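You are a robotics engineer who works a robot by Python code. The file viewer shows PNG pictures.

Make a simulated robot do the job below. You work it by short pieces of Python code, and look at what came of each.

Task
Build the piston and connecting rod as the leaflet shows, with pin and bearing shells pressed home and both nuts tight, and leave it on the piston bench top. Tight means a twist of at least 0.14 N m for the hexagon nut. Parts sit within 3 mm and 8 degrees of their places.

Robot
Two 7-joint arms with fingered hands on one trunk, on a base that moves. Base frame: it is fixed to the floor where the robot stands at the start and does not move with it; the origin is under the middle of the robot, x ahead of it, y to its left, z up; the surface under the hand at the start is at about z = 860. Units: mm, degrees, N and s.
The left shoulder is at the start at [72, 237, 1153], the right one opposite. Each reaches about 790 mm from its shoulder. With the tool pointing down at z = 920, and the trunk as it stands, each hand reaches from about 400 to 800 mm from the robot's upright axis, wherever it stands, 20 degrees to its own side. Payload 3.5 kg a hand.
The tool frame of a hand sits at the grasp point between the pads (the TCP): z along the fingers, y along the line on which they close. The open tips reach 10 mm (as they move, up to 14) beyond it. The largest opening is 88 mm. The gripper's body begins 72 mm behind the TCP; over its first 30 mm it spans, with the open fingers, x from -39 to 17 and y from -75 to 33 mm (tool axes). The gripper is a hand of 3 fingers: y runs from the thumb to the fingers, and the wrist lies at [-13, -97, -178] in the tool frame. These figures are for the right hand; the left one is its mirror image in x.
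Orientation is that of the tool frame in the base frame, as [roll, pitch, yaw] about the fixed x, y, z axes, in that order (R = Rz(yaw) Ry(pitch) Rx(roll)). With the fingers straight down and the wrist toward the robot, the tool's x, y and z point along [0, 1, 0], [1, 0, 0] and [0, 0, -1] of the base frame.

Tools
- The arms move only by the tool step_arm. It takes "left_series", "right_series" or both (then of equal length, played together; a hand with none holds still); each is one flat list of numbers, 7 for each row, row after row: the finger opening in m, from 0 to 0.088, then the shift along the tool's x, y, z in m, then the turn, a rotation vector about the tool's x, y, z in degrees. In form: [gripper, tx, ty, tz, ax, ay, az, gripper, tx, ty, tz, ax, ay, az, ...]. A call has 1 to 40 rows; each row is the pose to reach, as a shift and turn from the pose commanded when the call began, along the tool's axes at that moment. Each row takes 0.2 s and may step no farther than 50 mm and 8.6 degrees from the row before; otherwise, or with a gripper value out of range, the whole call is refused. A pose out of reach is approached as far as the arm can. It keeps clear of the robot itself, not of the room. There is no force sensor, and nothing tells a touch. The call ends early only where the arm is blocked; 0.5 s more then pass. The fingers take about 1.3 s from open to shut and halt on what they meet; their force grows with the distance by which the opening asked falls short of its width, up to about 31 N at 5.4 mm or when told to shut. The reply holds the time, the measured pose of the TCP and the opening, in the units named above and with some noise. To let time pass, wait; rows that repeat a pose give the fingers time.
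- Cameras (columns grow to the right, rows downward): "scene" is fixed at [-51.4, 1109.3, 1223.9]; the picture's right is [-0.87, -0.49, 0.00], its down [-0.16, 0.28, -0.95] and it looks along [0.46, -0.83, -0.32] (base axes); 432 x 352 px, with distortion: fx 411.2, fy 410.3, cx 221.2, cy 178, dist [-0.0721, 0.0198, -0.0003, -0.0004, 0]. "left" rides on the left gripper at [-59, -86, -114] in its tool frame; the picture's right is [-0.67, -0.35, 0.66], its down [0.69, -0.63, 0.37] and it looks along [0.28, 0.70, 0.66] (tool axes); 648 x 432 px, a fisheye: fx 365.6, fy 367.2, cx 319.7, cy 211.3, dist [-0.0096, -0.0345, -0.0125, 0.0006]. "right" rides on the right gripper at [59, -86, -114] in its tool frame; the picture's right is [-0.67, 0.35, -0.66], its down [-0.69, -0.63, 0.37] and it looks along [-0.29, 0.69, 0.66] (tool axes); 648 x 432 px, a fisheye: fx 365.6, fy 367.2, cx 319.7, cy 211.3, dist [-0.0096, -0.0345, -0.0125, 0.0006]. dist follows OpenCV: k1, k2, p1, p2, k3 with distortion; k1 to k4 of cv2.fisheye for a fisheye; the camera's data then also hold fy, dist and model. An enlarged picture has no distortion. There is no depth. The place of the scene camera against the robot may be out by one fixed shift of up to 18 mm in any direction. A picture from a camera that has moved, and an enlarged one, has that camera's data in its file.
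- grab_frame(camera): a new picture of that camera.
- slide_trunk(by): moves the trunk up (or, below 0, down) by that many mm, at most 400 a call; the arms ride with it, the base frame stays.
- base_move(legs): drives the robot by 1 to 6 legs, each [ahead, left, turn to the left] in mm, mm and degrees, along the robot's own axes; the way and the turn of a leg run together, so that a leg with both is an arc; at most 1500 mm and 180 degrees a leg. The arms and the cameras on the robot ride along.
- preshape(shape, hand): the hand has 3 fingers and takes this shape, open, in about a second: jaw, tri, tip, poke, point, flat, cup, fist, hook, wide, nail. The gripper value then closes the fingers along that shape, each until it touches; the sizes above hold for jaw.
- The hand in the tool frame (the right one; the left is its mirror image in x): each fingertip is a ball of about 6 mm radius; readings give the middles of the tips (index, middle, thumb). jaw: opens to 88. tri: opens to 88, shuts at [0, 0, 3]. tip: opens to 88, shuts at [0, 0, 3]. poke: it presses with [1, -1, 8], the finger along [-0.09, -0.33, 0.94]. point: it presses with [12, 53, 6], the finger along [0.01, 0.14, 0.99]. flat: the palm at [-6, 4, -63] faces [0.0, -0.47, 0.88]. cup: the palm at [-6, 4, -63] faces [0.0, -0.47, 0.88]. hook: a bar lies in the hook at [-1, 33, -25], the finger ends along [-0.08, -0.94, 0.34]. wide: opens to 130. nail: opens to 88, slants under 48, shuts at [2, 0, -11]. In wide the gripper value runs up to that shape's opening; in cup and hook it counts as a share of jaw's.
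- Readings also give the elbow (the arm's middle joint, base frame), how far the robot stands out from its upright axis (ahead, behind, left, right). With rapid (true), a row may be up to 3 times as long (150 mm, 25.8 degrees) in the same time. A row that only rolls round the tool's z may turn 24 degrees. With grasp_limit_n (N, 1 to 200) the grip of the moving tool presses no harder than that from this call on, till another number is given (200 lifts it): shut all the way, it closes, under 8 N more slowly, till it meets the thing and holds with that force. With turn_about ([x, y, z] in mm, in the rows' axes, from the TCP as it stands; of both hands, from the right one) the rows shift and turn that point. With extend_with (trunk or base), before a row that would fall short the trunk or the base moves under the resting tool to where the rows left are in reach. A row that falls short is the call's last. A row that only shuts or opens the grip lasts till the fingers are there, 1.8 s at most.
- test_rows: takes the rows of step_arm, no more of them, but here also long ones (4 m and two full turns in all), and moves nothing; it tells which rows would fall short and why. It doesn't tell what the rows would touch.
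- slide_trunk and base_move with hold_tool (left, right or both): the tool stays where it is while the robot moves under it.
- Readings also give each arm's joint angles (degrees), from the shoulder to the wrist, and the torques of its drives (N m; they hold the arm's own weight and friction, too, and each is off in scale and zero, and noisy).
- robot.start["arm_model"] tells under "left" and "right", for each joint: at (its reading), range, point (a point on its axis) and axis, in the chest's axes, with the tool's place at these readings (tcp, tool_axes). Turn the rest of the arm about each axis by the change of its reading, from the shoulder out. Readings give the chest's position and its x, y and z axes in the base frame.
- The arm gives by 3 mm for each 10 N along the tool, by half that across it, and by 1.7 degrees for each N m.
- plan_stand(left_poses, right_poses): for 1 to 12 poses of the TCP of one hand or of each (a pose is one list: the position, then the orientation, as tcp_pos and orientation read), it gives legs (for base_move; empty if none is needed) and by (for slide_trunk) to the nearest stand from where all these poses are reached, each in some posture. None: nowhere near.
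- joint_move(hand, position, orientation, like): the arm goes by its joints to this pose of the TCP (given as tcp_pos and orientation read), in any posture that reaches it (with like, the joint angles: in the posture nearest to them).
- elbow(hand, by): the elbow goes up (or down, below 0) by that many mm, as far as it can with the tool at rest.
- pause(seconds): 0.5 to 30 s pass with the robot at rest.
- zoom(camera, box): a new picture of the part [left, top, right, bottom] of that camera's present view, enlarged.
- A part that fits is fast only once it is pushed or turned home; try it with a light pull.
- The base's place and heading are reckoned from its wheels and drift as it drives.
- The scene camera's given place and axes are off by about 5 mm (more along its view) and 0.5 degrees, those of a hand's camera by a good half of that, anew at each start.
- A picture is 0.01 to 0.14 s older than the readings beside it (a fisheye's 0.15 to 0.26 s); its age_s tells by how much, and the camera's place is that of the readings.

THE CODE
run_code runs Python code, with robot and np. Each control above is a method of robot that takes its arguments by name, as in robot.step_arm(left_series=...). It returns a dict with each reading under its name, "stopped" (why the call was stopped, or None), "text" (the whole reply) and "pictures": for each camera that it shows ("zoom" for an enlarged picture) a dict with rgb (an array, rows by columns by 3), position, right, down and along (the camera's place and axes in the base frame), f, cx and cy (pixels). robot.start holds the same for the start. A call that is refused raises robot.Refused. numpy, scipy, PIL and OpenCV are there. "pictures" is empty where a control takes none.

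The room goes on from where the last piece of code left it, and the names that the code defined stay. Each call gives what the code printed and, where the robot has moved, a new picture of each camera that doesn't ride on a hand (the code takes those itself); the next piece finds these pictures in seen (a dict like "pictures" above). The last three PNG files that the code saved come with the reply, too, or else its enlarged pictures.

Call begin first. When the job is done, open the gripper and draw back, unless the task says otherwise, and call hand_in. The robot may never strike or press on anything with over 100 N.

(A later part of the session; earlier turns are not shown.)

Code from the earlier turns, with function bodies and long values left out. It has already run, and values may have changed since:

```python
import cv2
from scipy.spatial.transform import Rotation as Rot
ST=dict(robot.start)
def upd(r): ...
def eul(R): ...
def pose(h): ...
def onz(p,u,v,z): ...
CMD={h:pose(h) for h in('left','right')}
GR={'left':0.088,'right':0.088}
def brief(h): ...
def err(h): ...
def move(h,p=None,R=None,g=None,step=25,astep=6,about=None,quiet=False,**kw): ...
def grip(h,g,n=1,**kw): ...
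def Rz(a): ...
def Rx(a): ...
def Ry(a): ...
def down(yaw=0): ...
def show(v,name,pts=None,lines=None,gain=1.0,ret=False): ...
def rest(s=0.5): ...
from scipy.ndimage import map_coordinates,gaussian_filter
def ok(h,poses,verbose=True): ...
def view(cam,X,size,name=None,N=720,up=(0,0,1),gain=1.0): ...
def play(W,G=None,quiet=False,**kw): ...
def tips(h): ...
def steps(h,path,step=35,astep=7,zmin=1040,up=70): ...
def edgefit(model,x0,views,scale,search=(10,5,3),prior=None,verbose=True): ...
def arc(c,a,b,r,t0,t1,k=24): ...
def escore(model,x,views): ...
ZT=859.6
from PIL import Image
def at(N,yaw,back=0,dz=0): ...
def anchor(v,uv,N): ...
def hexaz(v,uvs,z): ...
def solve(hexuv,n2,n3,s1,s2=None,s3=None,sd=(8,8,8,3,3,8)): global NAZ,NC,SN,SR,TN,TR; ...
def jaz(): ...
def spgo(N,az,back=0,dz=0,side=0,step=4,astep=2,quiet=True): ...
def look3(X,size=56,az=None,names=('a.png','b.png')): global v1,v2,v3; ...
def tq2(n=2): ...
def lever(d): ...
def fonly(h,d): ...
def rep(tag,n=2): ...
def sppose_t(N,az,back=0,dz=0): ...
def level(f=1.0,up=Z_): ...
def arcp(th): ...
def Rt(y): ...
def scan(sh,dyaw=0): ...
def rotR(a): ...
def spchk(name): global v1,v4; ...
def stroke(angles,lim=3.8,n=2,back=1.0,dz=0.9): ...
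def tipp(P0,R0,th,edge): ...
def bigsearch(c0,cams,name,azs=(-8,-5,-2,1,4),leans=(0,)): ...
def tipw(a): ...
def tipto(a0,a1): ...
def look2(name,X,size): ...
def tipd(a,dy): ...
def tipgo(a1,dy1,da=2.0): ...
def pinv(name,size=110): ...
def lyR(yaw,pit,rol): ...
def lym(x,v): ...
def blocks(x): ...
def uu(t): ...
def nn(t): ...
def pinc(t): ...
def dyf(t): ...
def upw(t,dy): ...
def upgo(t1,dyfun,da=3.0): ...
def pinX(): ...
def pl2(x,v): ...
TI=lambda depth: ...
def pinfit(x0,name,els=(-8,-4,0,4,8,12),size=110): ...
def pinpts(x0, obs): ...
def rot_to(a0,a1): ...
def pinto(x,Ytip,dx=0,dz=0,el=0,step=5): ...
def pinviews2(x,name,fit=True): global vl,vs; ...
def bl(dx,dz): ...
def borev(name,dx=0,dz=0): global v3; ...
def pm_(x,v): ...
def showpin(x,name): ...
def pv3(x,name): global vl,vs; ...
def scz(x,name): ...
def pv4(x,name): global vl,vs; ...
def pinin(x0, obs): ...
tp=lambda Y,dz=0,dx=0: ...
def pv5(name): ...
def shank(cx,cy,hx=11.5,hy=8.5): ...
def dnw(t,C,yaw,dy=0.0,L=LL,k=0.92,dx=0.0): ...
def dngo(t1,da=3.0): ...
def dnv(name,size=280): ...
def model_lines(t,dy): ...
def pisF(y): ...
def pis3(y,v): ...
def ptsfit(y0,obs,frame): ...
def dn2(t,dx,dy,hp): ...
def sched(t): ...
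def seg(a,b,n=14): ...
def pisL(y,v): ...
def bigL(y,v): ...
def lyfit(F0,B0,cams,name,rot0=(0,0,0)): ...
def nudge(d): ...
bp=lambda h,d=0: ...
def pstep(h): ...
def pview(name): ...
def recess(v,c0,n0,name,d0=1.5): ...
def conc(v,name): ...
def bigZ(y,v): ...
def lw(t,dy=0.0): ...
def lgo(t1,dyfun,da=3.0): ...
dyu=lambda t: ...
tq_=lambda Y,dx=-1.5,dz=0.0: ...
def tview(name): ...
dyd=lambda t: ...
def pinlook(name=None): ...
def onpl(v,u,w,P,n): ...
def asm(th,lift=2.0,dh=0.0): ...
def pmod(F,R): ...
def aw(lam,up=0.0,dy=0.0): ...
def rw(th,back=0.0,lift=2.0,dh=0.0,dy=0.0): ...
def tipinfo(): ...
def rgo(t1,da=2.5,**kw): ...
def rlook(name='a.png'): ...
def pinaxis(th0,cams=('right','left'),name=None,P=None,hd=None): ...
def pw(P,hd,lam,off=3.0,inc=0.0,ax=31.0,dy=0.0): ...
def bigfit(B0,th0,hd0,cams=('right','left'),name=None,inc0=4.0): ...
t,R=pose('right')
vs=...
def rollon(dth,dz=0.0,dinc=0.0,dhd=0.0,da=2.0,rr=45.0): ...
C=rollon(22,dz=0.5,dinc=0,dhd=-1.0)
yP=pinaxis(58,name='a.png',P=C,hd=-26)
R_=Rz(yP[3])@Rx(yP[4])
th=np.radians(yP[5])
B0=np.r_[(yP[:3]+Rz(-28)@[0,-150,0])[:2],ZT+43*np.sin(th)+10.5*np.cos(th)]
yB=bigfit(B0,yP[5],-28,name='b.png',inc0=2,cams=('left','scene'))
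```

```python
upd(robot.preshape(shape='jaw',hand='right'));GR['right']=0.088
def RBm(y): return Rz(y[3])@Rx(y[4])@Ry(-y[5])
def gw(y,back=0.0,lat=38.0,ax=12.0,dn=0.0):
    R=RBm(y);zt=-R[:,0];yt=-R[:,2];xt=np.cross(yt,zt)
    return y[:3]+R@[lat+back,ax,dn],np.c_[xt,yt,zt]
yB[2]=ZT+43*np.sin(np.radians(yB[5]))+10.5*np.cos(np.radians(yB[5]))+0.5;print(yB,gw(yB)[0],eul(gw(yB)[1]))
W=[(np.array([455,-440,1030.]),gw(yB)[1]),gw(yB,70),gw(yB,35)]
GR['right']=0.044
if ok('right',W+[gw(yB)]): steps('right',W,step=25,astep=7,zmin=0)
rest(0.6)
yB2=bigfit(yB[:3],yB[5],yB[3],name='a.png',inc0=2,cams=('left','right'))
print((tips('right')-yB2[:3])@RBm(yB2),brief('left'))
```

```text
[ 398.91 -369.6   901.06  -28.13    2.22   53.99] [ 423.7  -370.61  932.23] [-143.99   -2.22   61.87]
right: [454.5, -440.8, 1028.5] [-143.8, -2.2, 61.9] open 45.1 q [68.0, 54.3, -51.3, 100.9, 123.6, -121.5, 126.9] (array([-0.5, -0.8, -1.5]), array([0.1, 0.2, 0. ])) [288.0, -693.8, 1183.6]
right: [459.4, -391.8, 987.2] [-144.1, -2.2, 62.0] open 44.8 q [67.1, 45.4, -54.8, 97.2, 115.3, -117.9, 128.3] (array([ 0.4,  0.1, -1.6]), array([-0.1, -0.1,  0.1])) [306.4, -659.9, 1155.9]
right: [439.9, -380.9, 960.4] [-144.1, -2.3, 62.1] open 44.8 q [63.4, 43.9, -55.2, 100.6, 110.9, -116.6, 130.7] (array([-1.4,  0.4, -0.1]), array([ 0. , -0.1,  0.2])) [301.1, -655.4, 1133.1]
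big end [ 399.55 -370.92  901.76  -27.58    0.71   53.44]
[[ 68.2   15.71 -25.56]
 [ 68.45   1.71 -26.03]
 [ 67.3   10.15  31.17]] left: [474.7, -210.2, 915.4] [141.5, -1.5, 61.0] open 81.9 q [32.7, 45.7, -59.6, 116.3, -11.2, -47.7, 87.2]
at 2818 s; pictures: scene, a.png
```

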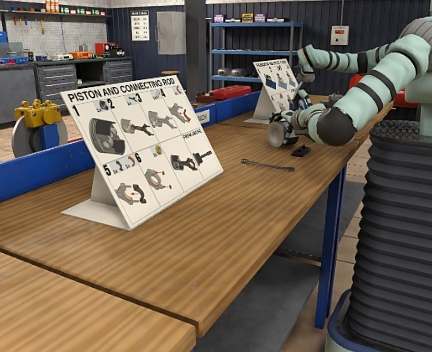

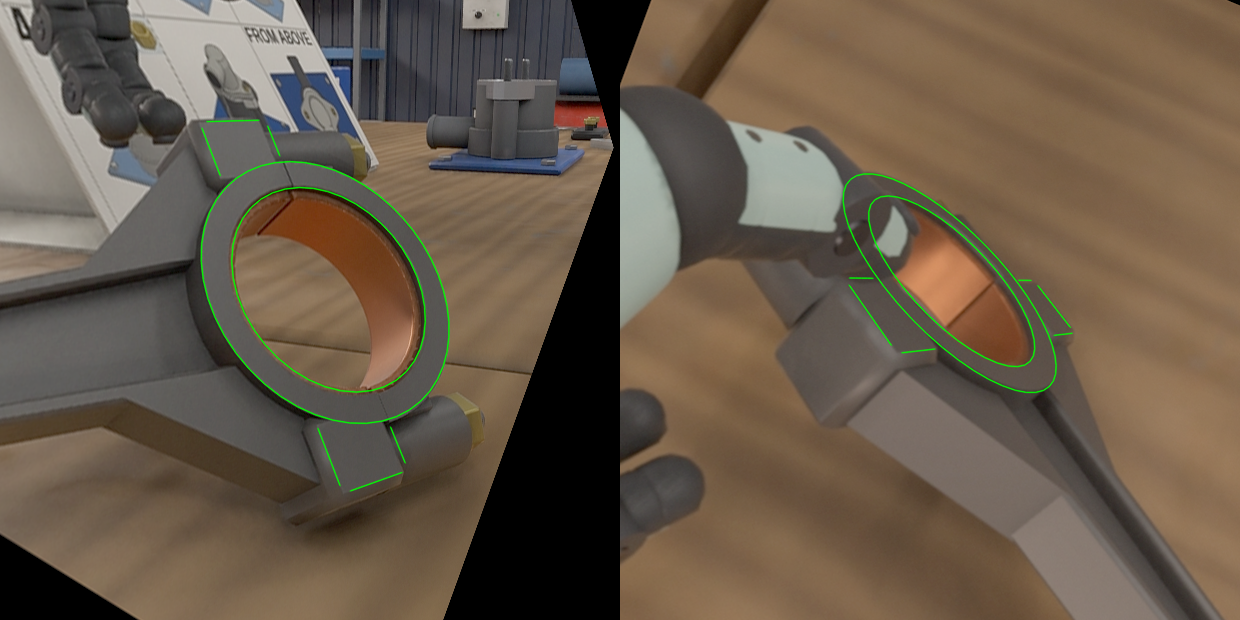

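```python
yB=yB2.copy()
move('right',*gw(yB,lat=39,ax=12.5,dn=-1.0),step=8,quiet=True);rest(0.5);D=(tips('right')-yB[:3])@RBm(yB);print(D)
e=np.array([35.5-D[:,0].mean(),9.5-(D[0,1]+D[1,1])/2,-((D[0,2]+D[1,2])/2+D[2,2])/2]);print(e)
p,R=CMD['right'];move('right',p+RBm(yB)@np.clip(e,-3,3)*0.8,R,step=3,quiet=True)
grip('right',28,2,quiet=True,grasp_limit_n=14);print((tips('right')-yB[:3])@RBm(yB))
grip('right',10,3,quiet=True);rest(0.6);print((tips('right')-yB[:3])@RBm(yB),brief('right'),err('right'))
vs=[view(c,yB[:3]+RBm(yB)@[20,5,0],130,None,N=650) for c in('left','right')]
Image.fromarray(np.hstack([show(v,None,gain=1.6,ret=True) for v in vs])).save('a.png')
```

```text
[[ 35.38  18.06 -28.74]
 [ 35.96   4.06 -29.08]
 [ 35.41  12.99  28.04]]
[-0.08 -1.56  0.43]
[[ 35.7   16.51 -20.31]
 [ 35.8    1.91 -19.29]
 [ 35.5   10.58  20.16]]
[[ 35.88  15.42 -14.75]
 [ 35.92   1.42 -14.83]
 [ 36.58  10.37  14.72]] right: [424.5, -372.4, 933.0] [-143.4, -1.1, 62.5] open 17.9 q [61.2, 42.0, -57.5, 101.2, 107.9, -115.1, 131.3] (array([-1.1, -0.1,  0.2]), array([ 0.4, -0.1,  0.1]))
at 2823 s; pictures: scene, a.png
```

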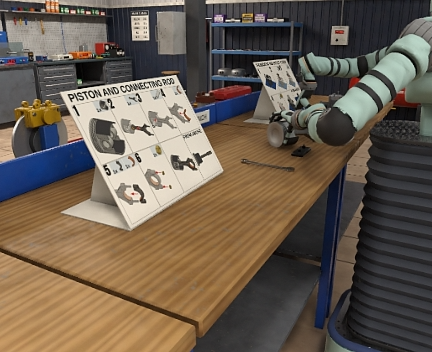

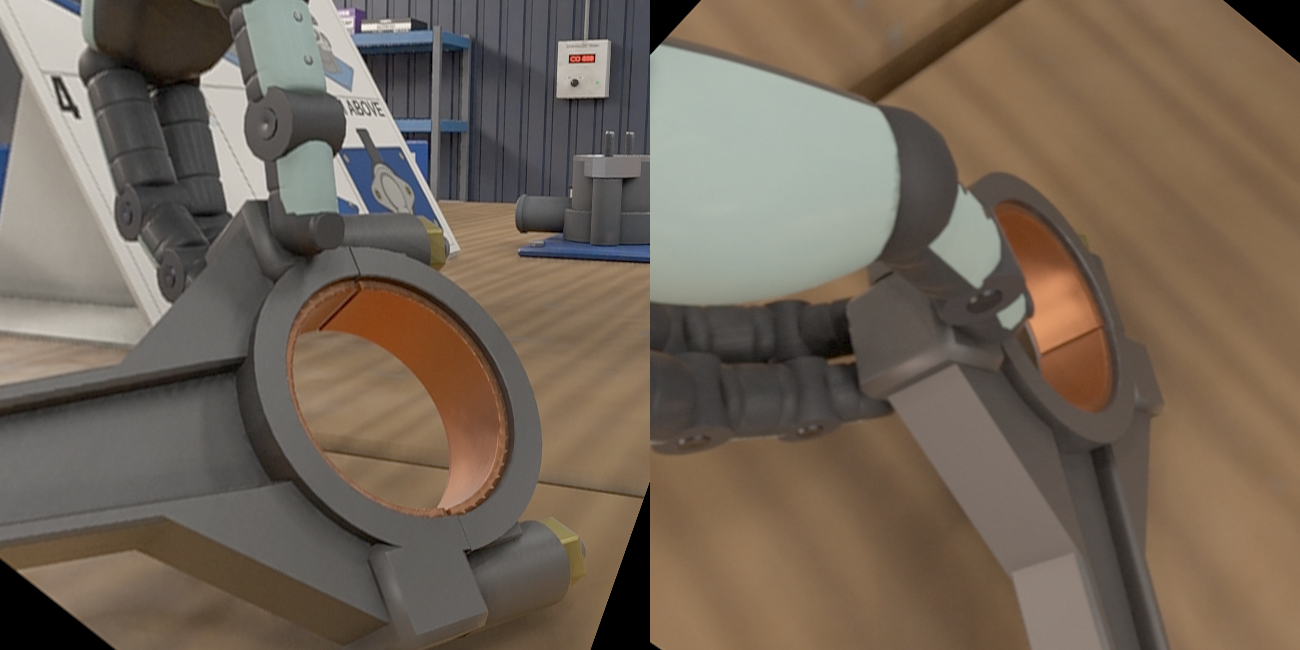

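```python
p,R=CMD['left'];move('left',p+[0,0,2.5],R,step=1.5,quiet=True)
grip('left',88,2,quiet=True);grip('left',104,2,quiet=True)
p,R=CMD['left'];W=[(p-R[:,2]*30,R),(p-R[:,2]*75+[0,0,10],R)]
if ok('left',W): steps('left',W,step=12,astep=5,zmin=0)
rest(0.6)
yP=pinaxis(58,name='a.png',P=yP[:3],hd=yP[3],cams=('left','right'))
yB=bigfit(yB[:3],yB[5],yB[3],name='b.png',inc0=1,cams=('left','right'))
```

```text
left: [458.8, -203.0, 937.4] [141.8, -1.7, 61.1] open 103.7 q [32.7, 49.3, -59.4, 123.0, -7.3, -52.0, 87.2] (array([ 1.2, -0.2, -0.3]), array([-0.1, -0.2,  0.1])) [186.9, 160.4, 1038.5]
left: [432.8, -190.9, 983.7] [141.9, -1.6, 60.9] open 103.7 q [33.5, 55.2, -57.3, 133.8, 0.8, -59.1, 87.1] (array([-0.1, -0.7,  0.6]), array([-0.1, -0. , -0. ])) [181.8, 182.8, 1066.4]
piston [ 470.22 -239.61  904.6   -27.64   -0.45   51.76]
big end [ 401.   -372.4   902.12  -29.34    1.79   52.07]
at 2830 s; pictures: scene, a.png, b.png
```

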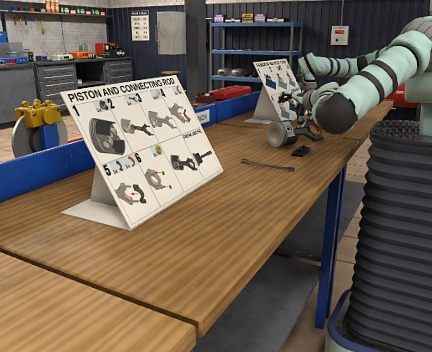

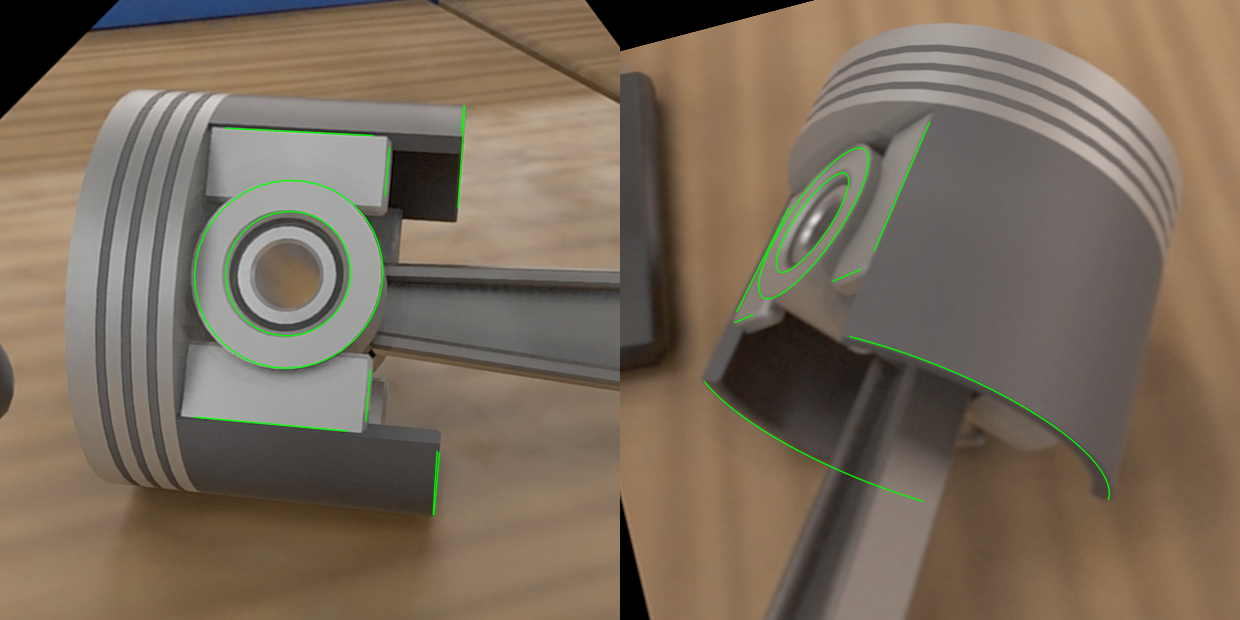

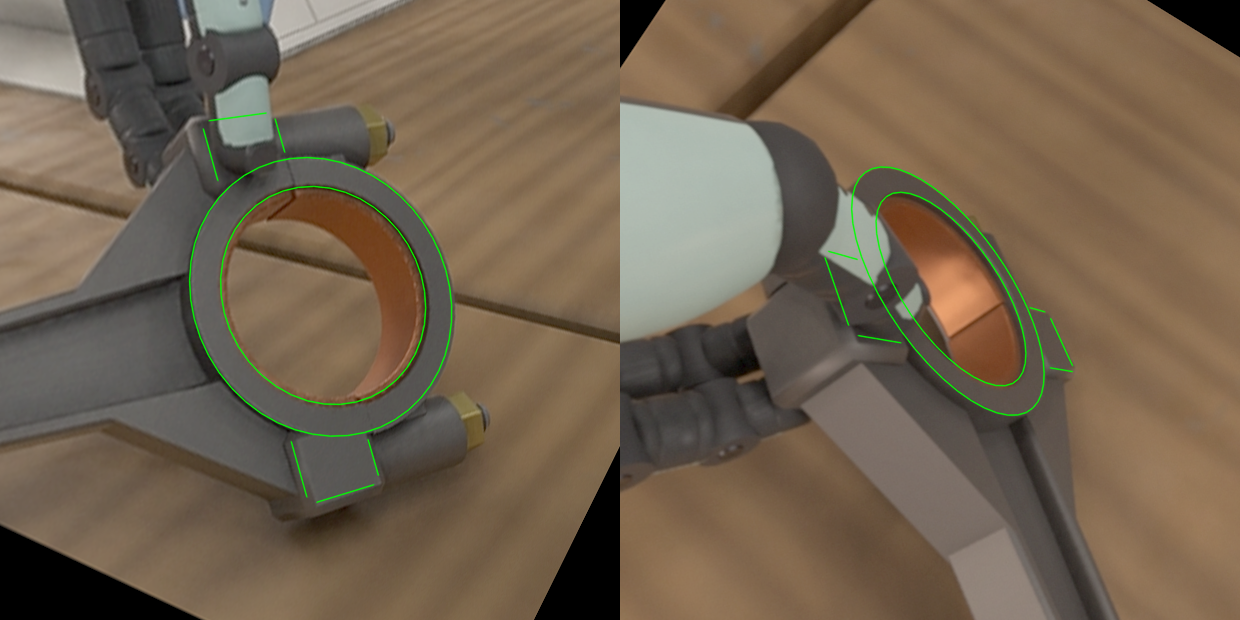

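```python
p,R=CMD['left'];W=[(p+[-10,5,20],R)]
if ok('left',W): steps('left',W,step=12,astep=5,zmin=0)
def tipup(dth,da=2.0):
    Rb=RBm(yB);E=yB[:3]+Rb@[-42.5,10,-10.0];print('edge height',round(E[2]-ZT,1));E[2]=ZT;ax=Rz(yB[3]+1)@np.array([0,1,0.]);p,R=CMD['right']
    n=int(np.ceil(abs(dth)/da));W=[]
    for k in range(1,n+1):
        Q=Rot.from_rotvec(-ax*dth*k/n,degrees=True).as_matrix();W.append((E+Q@(p-E),Q@R))
    if not ok('right',W): return None
    play({'right':W},{'right':[GR['right']]*len(W)});rest(0.6)
    return E+Q@(yB[:3]-E)
B1=tipup(24)
yB=bigfit(B1,76,yB[3],name='b.png',inc0=1,cams=('left','right'))
yP=pinaxis(79,name='a.png',P=yP[:3]-Rz(yP[3])@[18.8,0,0],hd=yP[3],cams=('left','right'))
```

```text
left: [422.6, -186.1, 1002.5] [141.9, -1.6, 60.9] open 103.7 q [33.8, 57.4, -55.6, 138.1, 4.7, -62.0, 86.8] (array([-0.3, -0.9, -0.6]), array([-0.1, -0. , -0. ])) [180.7, 189.5, 1074.5]
edge height 3.2
right: [395.8, -356.7, 942.0] [-167.6, -0.8, 62.5] open 13.4 q [68.6, 40.5, -71.5, 119.8, 95.3, -126.9, 161.5] err (array([-0.6, -0.2, -0.6]), array([ 0.3, -0.4, -0.1]))
big end [ 382.67 -362.76  904.96  -28.58   -0.68   75.44]
piston [ 452.11 -230.45  904.77  -27.95    0.06   76.73]
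at 2834 s; pictures: scene, b.png, a.png
```

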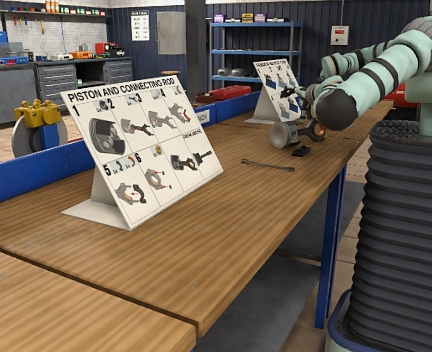

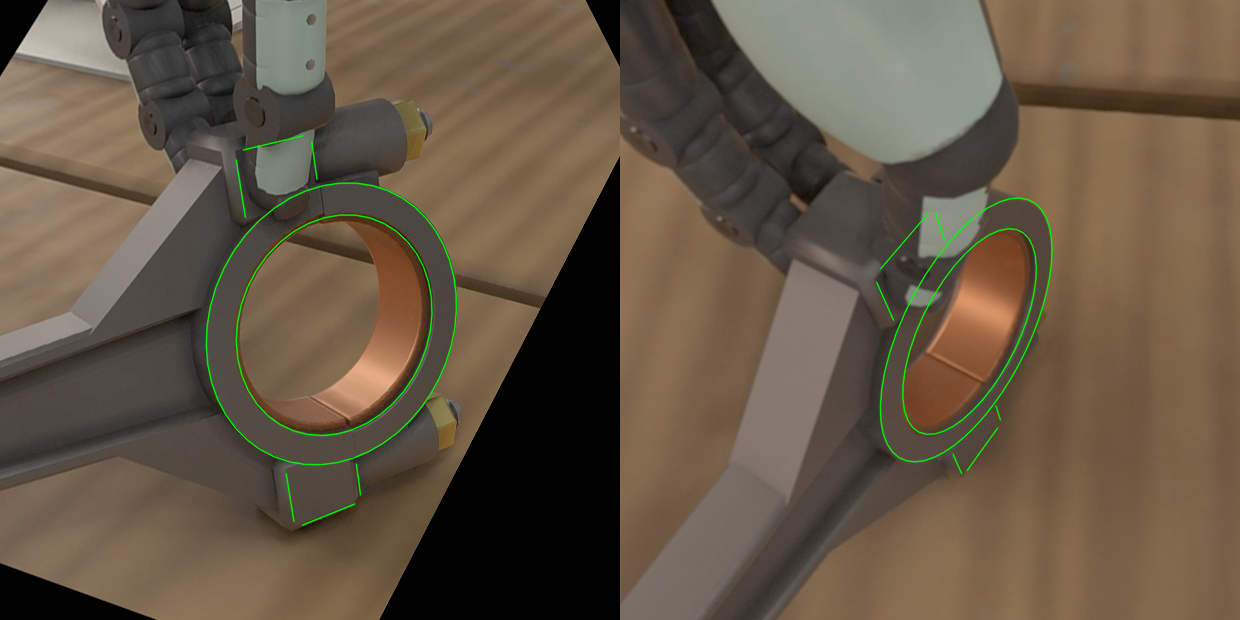

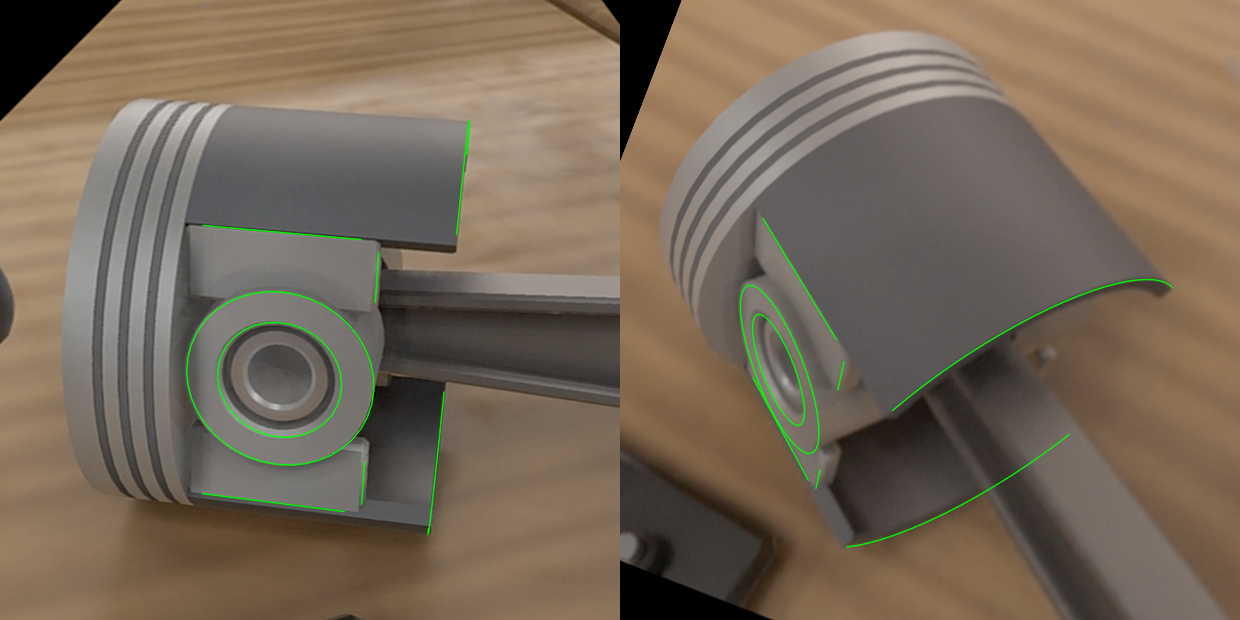

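```python
print(ST['right_fingertips'])
B1=tipup(14,da=1.5)
if B1 is not None:
    yB=bigfit(B1,90,yB[3],name='b.png',inc0=0,cams=('left','right'))
    yP=pinaxis(93,name='a.png',P=yP[:3]-Rz(yP[3])@[11,0,0],hd=yP[3],cams=('left','right'))
    print(ST['right_fingertips'],(tips('right')-yB[:3])@RBm(yB))
```

```text
[[4.2, 11.0, 3.0], [-9.2, 12.7, 2.9], [0.4, -12.3, 2.0]]
edge height 1.6
right hand would fall short: row 7, 8, 9, 10 (row 7: joint 7 at its end (1 is at the shoulder); short by 3.0 mm and 2.0 degrees; another posture of the arm reaches the last pose; with extend_with the robot looks for a place from which the rows are in reach)
at 2834 s; pictures: scene
```

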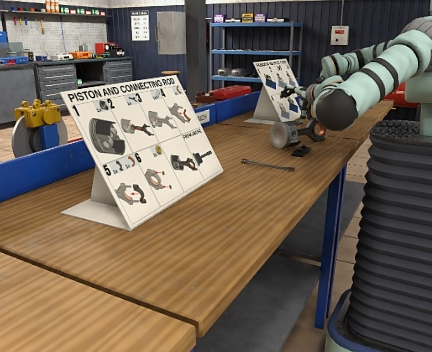

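```python
grip('right',10,2,quiet=True,grasp_limit_n=5)
def tipup2(dth,dr,n=10):
    Rb=RBm(yB);E=yB[:3]+Rb@[-42.5,10,-10.0];E[2]=ZT;ax=Rz(yB[3]+0.6)@np.array([0,1,0.]);p,R=CMD['right'];W=[]
    for k in range(1,n+1):
        Q=Rot.from_rotvec(-ax*dth*k/n,degrees=True).as_matrix();W.append((E+Q@(p-E),Rot.from_rotvec(-ax*dr*k/n,degrees=True).as_matrix()@R))
    if not ok('right',W): return None
    play({'right':W},{'right':[GR['right']]*len(W)});rest(0.6)
    return E+Q@(yB[:3]-E)
B1=tipup2(14,5)
if B1 is not None:
    yB=bigfit(B1,90,yB[3],name='b.png',inc0=0,cams=('left','right'))
    yP=pinaxis(93,name='a.png',P=yP[:3]-Rz(yP[3])@[11,0,0],hd=yP[3],cams=('left','right'))
    print(ST['right_fingertips'],(tips('right')-yB[:3])@RBm(yB))
```

```text
right: [378.7, -347.7, 942.0] [-172.4, -0.4, 62.8] open 12.7 q [74.3, 38.1, -79.4, 123.5, 96.2, -129.8, 172.7] err (array([ 0.3, -0.7, -0.5]), array([ 0.1, -0. ,  0.1]))
big end [ 372.2  -358.46  902.56  -29.51    0.29   90.7 ]
piston [ 444.11 -226.38  903.32  -27.72    0.01   90.8 ]
[[3.8, 10.7, 3.5], [-8.9, 13.1, 2.2], [0.3, -14.1, 2.7]] [[ 34.16  16.57 -10.86]
 [ 35.04   3.97 -13.91]
 [ 38.56  12.11  13.4 ]]
at 2838 s; pictures: scene, b.png, a.png
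```

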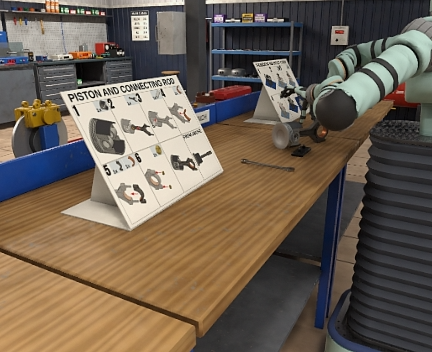

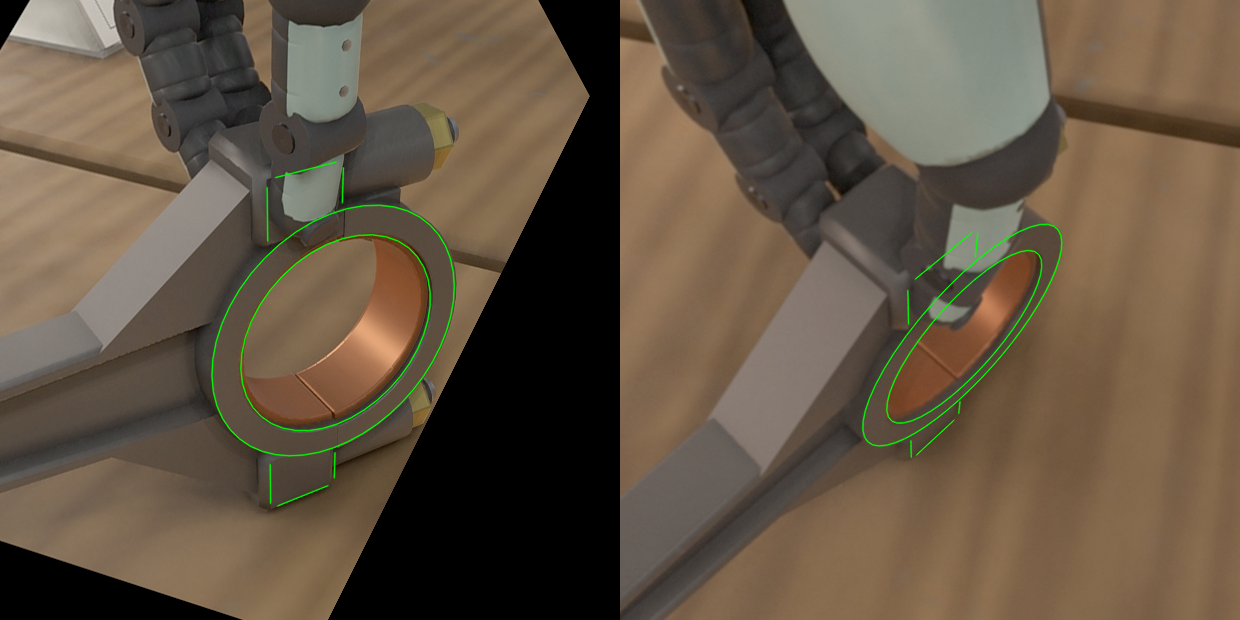

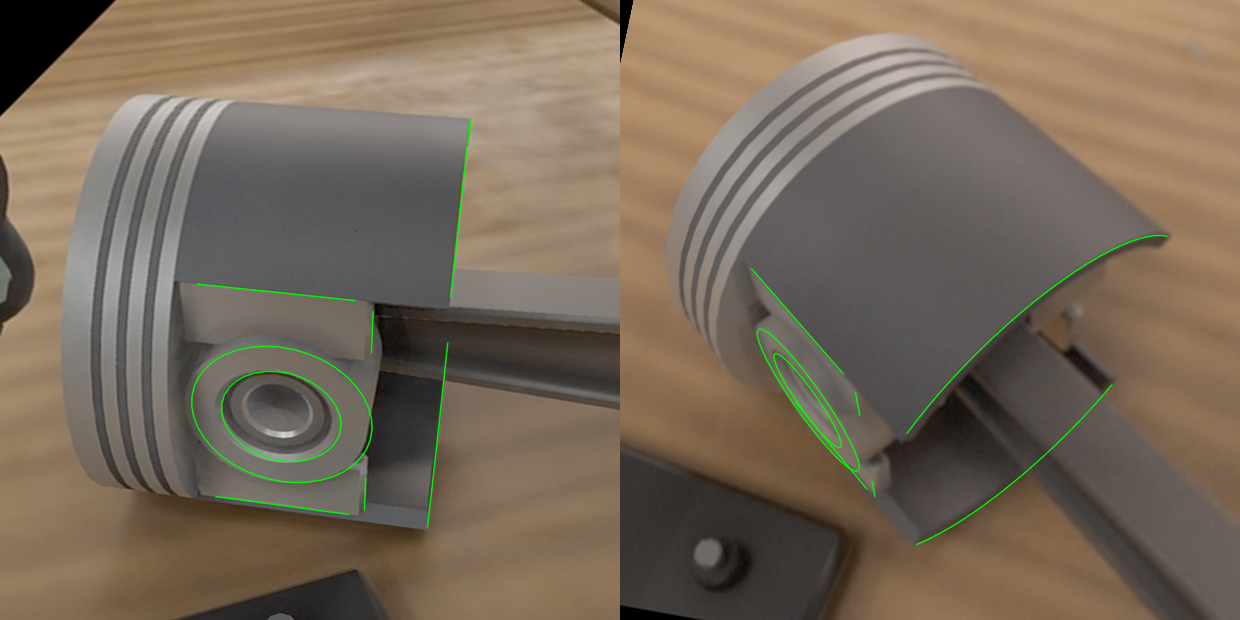

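```python
grip('right',22,2,quiet=True);grip('right',34,2,quiet=True);rest(1.0);print(brief('right'))
for k in range(3):
    rest(3.0);yB=bigfit(yB[:3],90,yB[3],name='b.png',inc0=0,cams=('left','right'))
print((tips('right')-yB[:3])@RBm(yB))
```

```text
right: [378.6, -347.9, 941.6] [-172.2, -0.5, 62.7] open 32.2 q [74.2, 38.1, -79.3, 123.4, 96.2, -129.7, 172.6]
big end [ 371.79 -358.1   902.77  -29.66    0.29   91.23]
big end [ 371.84 -358.24  902.69  -29.52    0.64   91.09]
big end [ 371.81 -358.15  902.77  -29.62    0.3    91.17]
[[ 32.1   19.09 -23.71]
 [ 32.38   4.32 -24.66]
 [ 39.14  11.64  21.38]]
at 2850 s; pictures: scene, b.png
```

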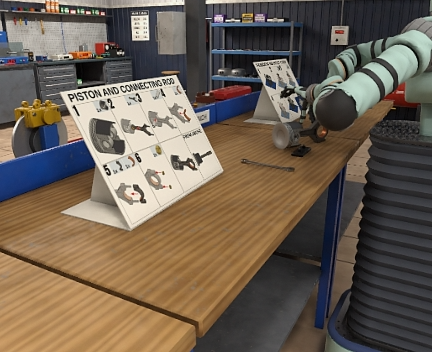

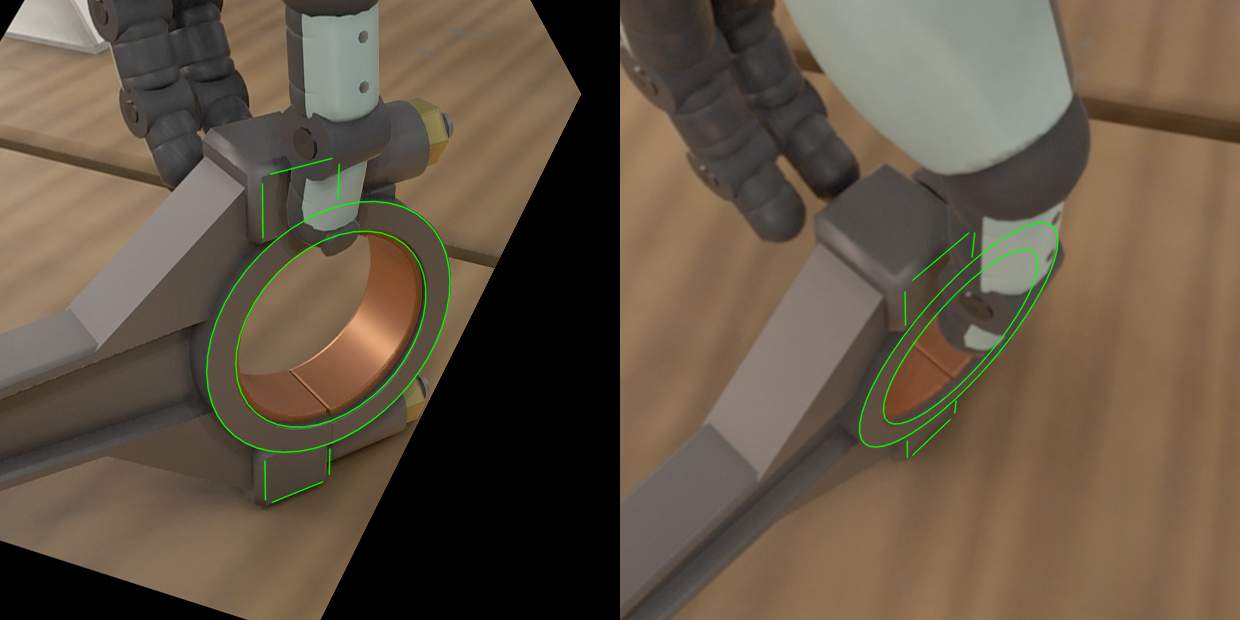

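```python
grip('right',44,2,quiet=True)
p,R=CMD['right'];ax=Rz(-28)@np.array([0,1,0.]);Q=lambda a:Rot.from_rotvec(ax*a,degrees=True).as_matrix()
W=[(p+[0,0,12],Q(4)@R),(p+[3,-2,45],Q(10)@R),(np.array([420,-430,1030.]),down(-18)@Rx(12)),(np.array([440,-520,1050.]),down(-5))]
if ok('right',W):
    steps('right',W[:2],step=8,astep=3,zmin=0);steps('right',W[2:],step=25,astep=6,zmin=0)
    RT=down(-28)@Rx(40);cam=np.array([408,-292,1150.]);T=cam-RT@np.array([-59,-86,-114.]);print(T)
    W=[(np.array([440,-200,1040.]),down(-28)),(T+[0,0,10],down(-28)@Rx(20)),(T,RT)]
    if ok('left',W): steps('left',W,step=20,astep=6,zmin=0)
rest(0.8)
vt=view('left',np.array([405,-298,903.]),280,'a.png',N=1100,up=tuple(Rz(-28)@[0,1,0]),gain=1.6);print(vt['position'])
```

```text
right: [377.3, -346.1, 954.9] [-168.4, -0.6, 62.6] open 41.2 q [74.5, 39.9, -76.1, 123.2, 99.4, -127.1, 168.7] (array([-1.1,  0.9,  0.4]), array([ 0.3, -0.1, -0. ])) [329.7, -618.8, 1168.3]
right: [382.9, -348.5, 986.9] [-162.6, -0.8, 62.6] open 41.2 q [76.9, 43.4, -71.0, 122.3, 107.3, -123.8, 162.8] (array([ 1.5,  0.5, -0.6]), array([ 0.3, -0.3, -0. ])) [327.5, -631.8, 1189.4]
right: [419.0, -430.1, 1029.4] [-168.2, 0.0, 72.0] open 41.2 q [70.7, 57.9, -58.7, 125.9, 104.4, -122.8, 138.5] (array([-1. , -0.1, -0.6]), array([-0.1, -0.2,  0. ])) [283.7, -703.7, 1200.7]
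right: [438.3, -521.1, 1048.2] [-179.9, -0.1, 85.0] open 41.3 q [51.2, 73.4, -39.9, 131.7, 85.6, -103.4, 103.0] (array([-1.7, -1.1, -1.8]), array([0.1, 0.1, 0. ])) [201.4, -772.3, 1190.4]
[ 429.17 -236.43 1007.39]
left: [440.4, -201.8, 1039.4] [179.7, 0.2, 61.8] open 103.7 q [69.2, 53.4, -57.9, 124.5, 80.7, -90.4, 83.0] (array([ 0.4, -1.8, -0.6]), array([-0.3, -0.2, -0.2])) [294.1, 137.0, 1184.7]
left: [429.4, -237.5, 1015.0] [-160.1, 0.0, 61.8] open 103.7 q [79.7, 41.6, -66.4, 107.7, 102.2, -99.9, 84.0] (array([ 0.2, -1.1, -2.4]), array([-0. , -0.1, -0.2])) [334.1, 67.9, 1203.5]
left: [428.9, -236.8, 1006.3] [-140.2, 0.1, 61.8] open 103.7 q [86.0, 33.4, -72.8, 87.9, 124.6, -109.9, 78.4] (array([-0.3, -0.4, -1.1]), array([-0.2, -0.1, -0.2])) [345.4, 16.5, 1216.2]
[ 409.11 -295.4  1155.51]
at 2863 s; pictures: scene, a.png
```

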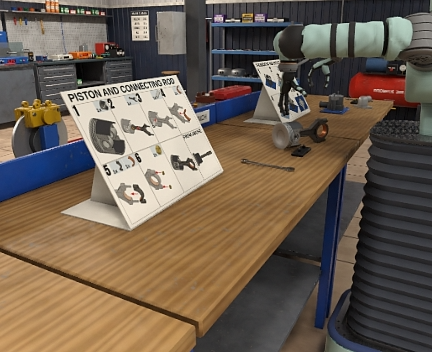

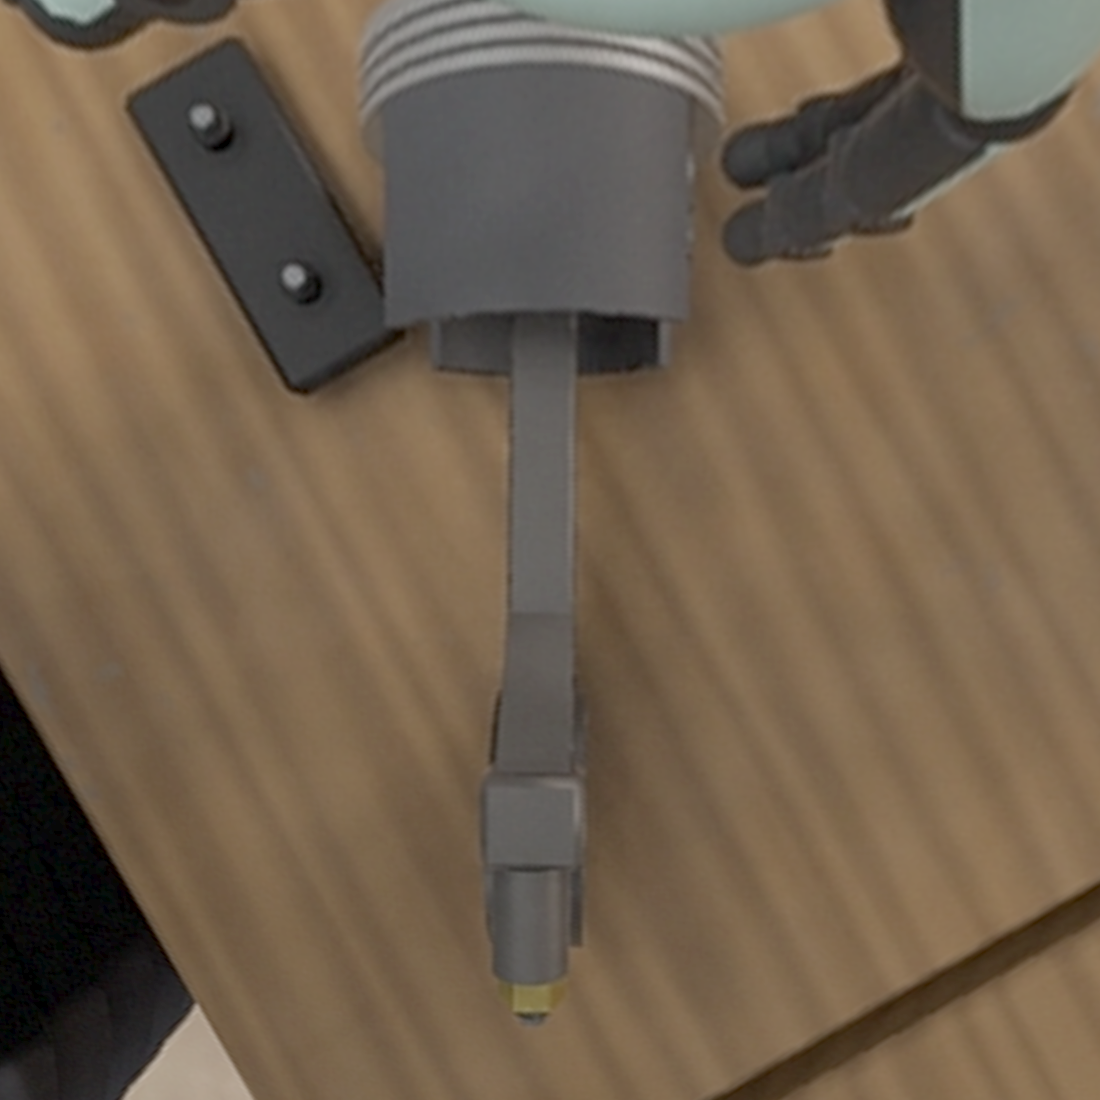

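```python
for uv in[(128,102),(236,38),(405,330),(297,392)]: print(onz(vt,*uv,ZT+9) if True else '')
def topfit(name):
    S=Rz(-28);vp=view('left',yP[:3]+S@[0,-5,15],125,None,N=800,up=tuple(S@[0,1,0]));vb=view('left',yB[:3]+S@[0,15,20],140,None,N=800,up=tuple(S@[0,1,0]))
    def mp(y,v):
        R=Rz(y[2])@Ry(-y[3]);C=np.r_[y[:2],ZT+45];f=lambda Q:C+np.array(Q,float)@R.T;L=[]
        for s in(-1,1):
            L.append(f(seg([y[5],16,s*y[4]],[y[5],-29,s*y[4]],24)))
            L.append(f(seg([-y[5],-23,s*y[4]],[-y[5],-30,s*y[4]],5)))
        L.append(arc(C-R[:,1]*31.1,R[:,0],R[:,2],45.0,-44,44));L.append(arc(C+R[:,1]*y[6],R[:,0],R[:,2],45.0,-70,70))
        return L
    st=max([np.r_[yP[:2]+(S@[i,j,0])[:2],-28+a,90+b,33.6,30,18.5] for i in np.arange(-4,4.1,0.5) for j in np.arange(-4,4.1,1) for a in(-1,0,1) for b in(-2,0,2)],key=lambda y:escore(mp,y,[vp]))
    p=edgefit(mp,st,[vp],[2,2,2,2,0.5,0.2,0.5],search=(10,6,3),verbose=False)
    def mb(y,v):
        R=Rz(y[2])@Ry(-y[3]);C=np.r_[y[:2],ZT+43];f=lambda Q:C+np.array(Q,float)@R.T;L=[]
        for s in(-1,1):
            L.append(f(seg([41.5,2,s*y[4]],[41.5,16,s*y[4]],8)));L.append(f(seg([10,108,s*y[5]],[13.3,54,s*y[5]],30)));L.append(f(seg([16,49,s*y[5]],[36,23,s*y[5]],12)));L.append(f(seg([33.5,-4,s*y[6]],[33.5,-24,s*y[6]],10)))
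        L.append(f(seg([43,0,-8],[43,0,8],8)));L.append(f(seg([42,19.5,-8],[42,19.5,8],8)))
        return L
    st=max([np.r_[yB[:2]+(S@[i,j,0])[:2],-28.5+a,90,10.5,8,8] for i in np.arange(-4,4.1,0.5) for j in np.arange(-4,4.1,1) for a in(-1.5,-0.75,0,0.75,1.5)],key=lambda y:escore(mb,y,[vb]))
    b=edgefit(mb,st,[vb],[2,2,2,0.3,0.5,0.5,0.5],search=(10,6,3),verbose=False)
    Image.fromarray(np.hstack([show(v,None,gain=1.7,ret=True,lines=[(L,0) for L in m(y,v)]) for m,y,v in((mp,p,vp),(mb,b,vb))])).save(name)
    d=Rz(p[2]).T@np.r_[b[:2]-p[:2],0];print('piston',p,'big',b,'big end in piston frame',d,'rod heading diff',round(b[2]-p[2],2));return p,b,d
tp,tb,td=topfit('a.png')
```

```text
[ 357.72 -127.44  868.6 ]
[ 393.89 -126.12  868.6 ]
[ 397.36 -222.85  868.6 ]
[ 361.35 -223.87  868.6 ]
piston [ 443.56 -221.22  -27.75   91.85   33.98   31.15   18.52] big [ 371.25 -356.12  -28.22   91.57   11.31    7.88    7.99] big end in piston frame [  -1.18 -153.06    0.  ] rod heading diff -0.47
at 2863 s; pictures: a.png
```

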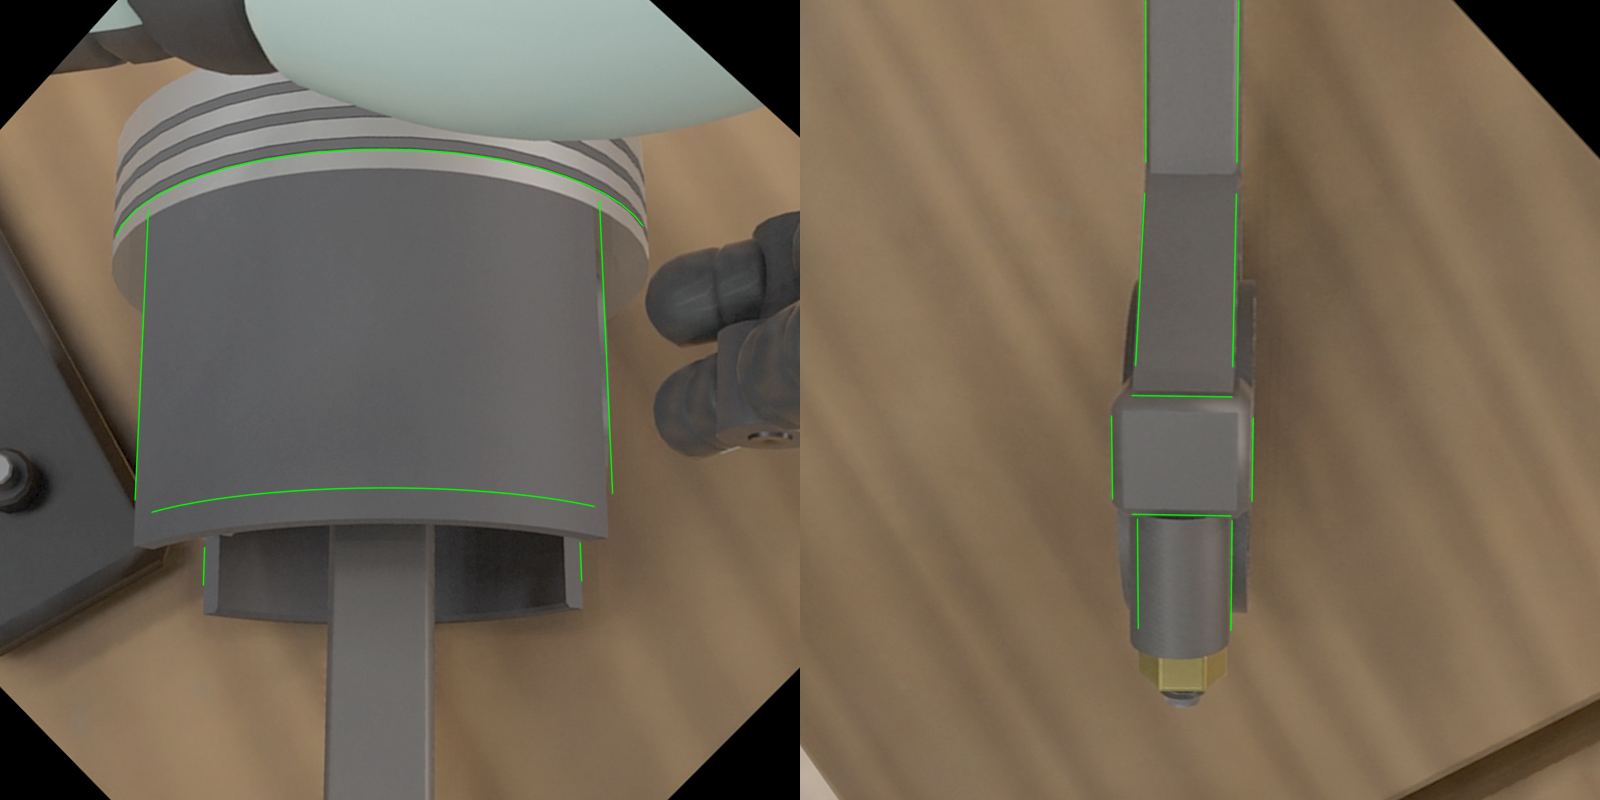

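```python
def topfit2(name):
    S=Rz(-28);vp=view('left',yP[:3]+S@[0,-5,15],125,None,N=800,up=tuple(S@[0,1,0]))
    def mp(y,v):
        R=Rz(y[2])@Ry(-y[3]);C=np.r_[y[:2],ZT+45+y[7]];f=lambda Q:C+np.array(Q,float)@R.T;L=[]
        for s in(-1,1):
            L.append(f(seg([y[5],16,s*y[4]],[y[5],-29,s*y[4]],24)))
            L.append(f(seg([-y[5],-23,s*y[4]],[-y[5],-30,s*y[4]],5)))
        L.append(arc(C-R[:,1]*31.1,R[:,0],R[:,2],45.0,-44,44));L.append(arc(C+R[:,1]*y[6],R[:,0],R[:,2],45.0,-75,75));L.append(arc(C+R[:,1]*(y[6]+3.2),R[:,0],R[:,2],45.0,-75,75))
        return L
    out=[]
    for j in(-3,-4,-5):
      for a in(-0.7,0.3):
        st=np.r_[tp[:2]+(S@[-0.3,j,0])[:2],tp[2]+a,91,33.6,30,18.8,0]
        p=edgefit(mp,st,[vp],[2,2,2,2,0.5,0.2,0.7,1.0],search=(12,6,3),verbose=False);out.append((escore(mp,p,[vp]),p))
    for sc,p in out: print(round(sc,2),p,(Rz(p[2]).T@np.r_[tb[:2]-p[:2],0])[:2])
    p=max(out,key=lambda o:o[0])[1]
    show(vp,name,gain=1.7,lines=[(L,0) for L in mp(p,vp)]);return p
tp2=topfit2('a.png')
```

```text
3.02 [ 441.11 -225.23  -27.56   92.43   33.94   29.97   20.76   -1.27] [  -1.36 -148.36]
3.03 [ 441.11 -225.22  -27.57   92.43   33.94   29.97   20.76   -1.3 ] [  -1.33 -148.37]
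3.03 [ 441.09 -225.24  -27.54   92.42   33.94   29.96   20.79   -1.3 ] [  -1.42 -148.34]
3.03 [ 441.09 -225.24  -27.54   92.41   33.94   29.97   20.8    -1.31] [  -1.41 -148.34]
3.02 [ 441.09 -225.24  -27.52   92.42   33.93   29.96   20.79   -1.28] [  -1.45 -148.34]
3.02 [ 441.09 -225.24  -27.53   92.41   33.94   29.97   20.79   -1.28] [  -1.43 -148.34]
at 2863 s; pictures: a.png
```

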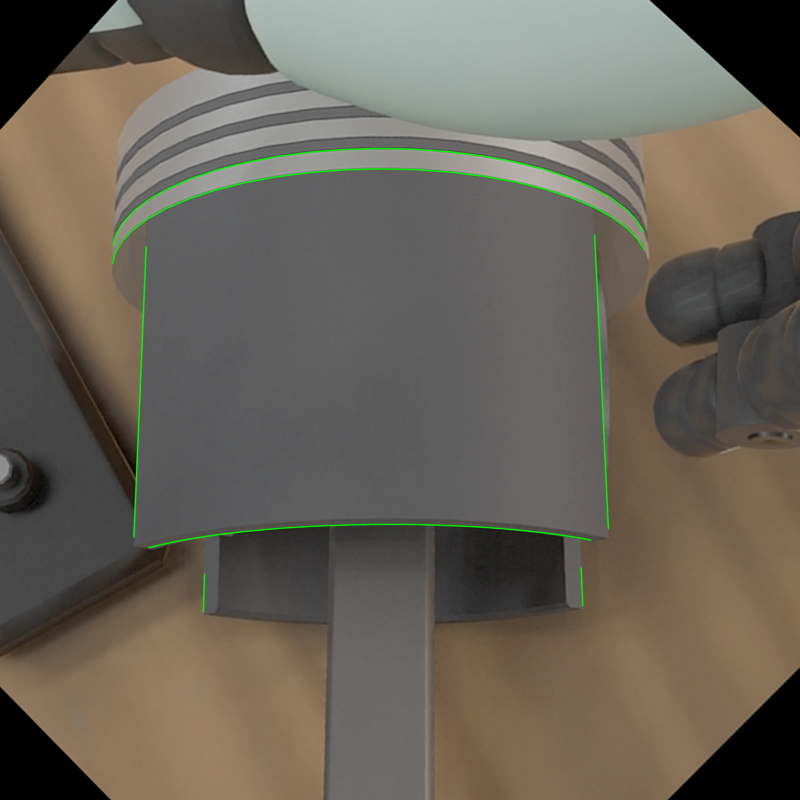

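```python
S_=Rz(-28)
def bigtop(name=None,b0=None):
    b0=tb if b0 is None else b0
    vb=view('left',np.r_[b0[:2],ZT+43]+S_@[0,15,20],140,None,N=800,up=tuple(S_@[0,1,0]))
    def mb(y,v):
        R=Rz(y[2])@Ry(-y[3]);C=np.r_[y[:2],ZT+43];f=lambda Q:C+np.array(Q,float)@R.T;L=[]
        for s in(-1,1):
            L.append(f(seg([41.5,2,s*y[4]],[41.5,16,s*y[4]],8)));L.append(f(seg([10,108,s*y[5]],[13.3,54,s*y[5]],30)));L.append(f(seg([16,49,s*y[5]],[36,23,s*y[5]],12)));L.append(f(seg([33.5,-4,s*y[6]],[33.5,-24,s*y[6]],10)))
            for a0,a1 in((45,95),(-80,-45)): L.append(arc(C+R[:,2]*s*y[7],R[:,0],R[:,1],31.4,a0,a1,12))
        L.append(f(seg([43,0,-8],[43,0,8],8)));L.append(f(seg([42,19.5,-8],[42,19.5,8],8)))
        return L
    b=edgefit(mb,np.r_[b0[:7],11.2],[vb],[2,2,2,3,0.5,0.5,0.5,0.3],search=(8,5,3),verbose=False)
    if name: show(vb,name,gain=1.8,lines=[(L,0) for L in mb(b,vb)])
    print(b);return b,vb
b1,v1=bigtop('a.png')
rest(30);b2,v2=bigtop()
d=np.abs(gaussian_filter(np.asarray(v1['rgb'],float).mean(2),2)-gaussian_filter(np.asarray(v2['rgb'],float).mean(2),2));print(d.max())
print(cv2.phaseCorrelate(np.asarray(v1['rgb'],float).mean(2)[360:720,280:480],np.asarray(v2['rgb'],float).mean(2)[360:720,280:480]),cv2.phaseCorrelate(np.asarray(v1['rgb'],float).mean(2)[400:780,480:780],np.asarray(v2['rgb'],float).mean(2)[400:780,480:780]))
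```

```text
[ 370.87 -356.24  -28.37   91.18   11.31    7.89    8.03   10.96]
[ 371.01 -356.36  -28.36   91.26   11.3     7.88    8.07   10.96]
11.79204868345603
((1.0584526550574083, 0.29425998744221715), 0.9213870306977257) ((0.018456169415259183, 0.15636796649235407), 0.6666663014591833)
at 2893 s; pictures: scene, a.png
```

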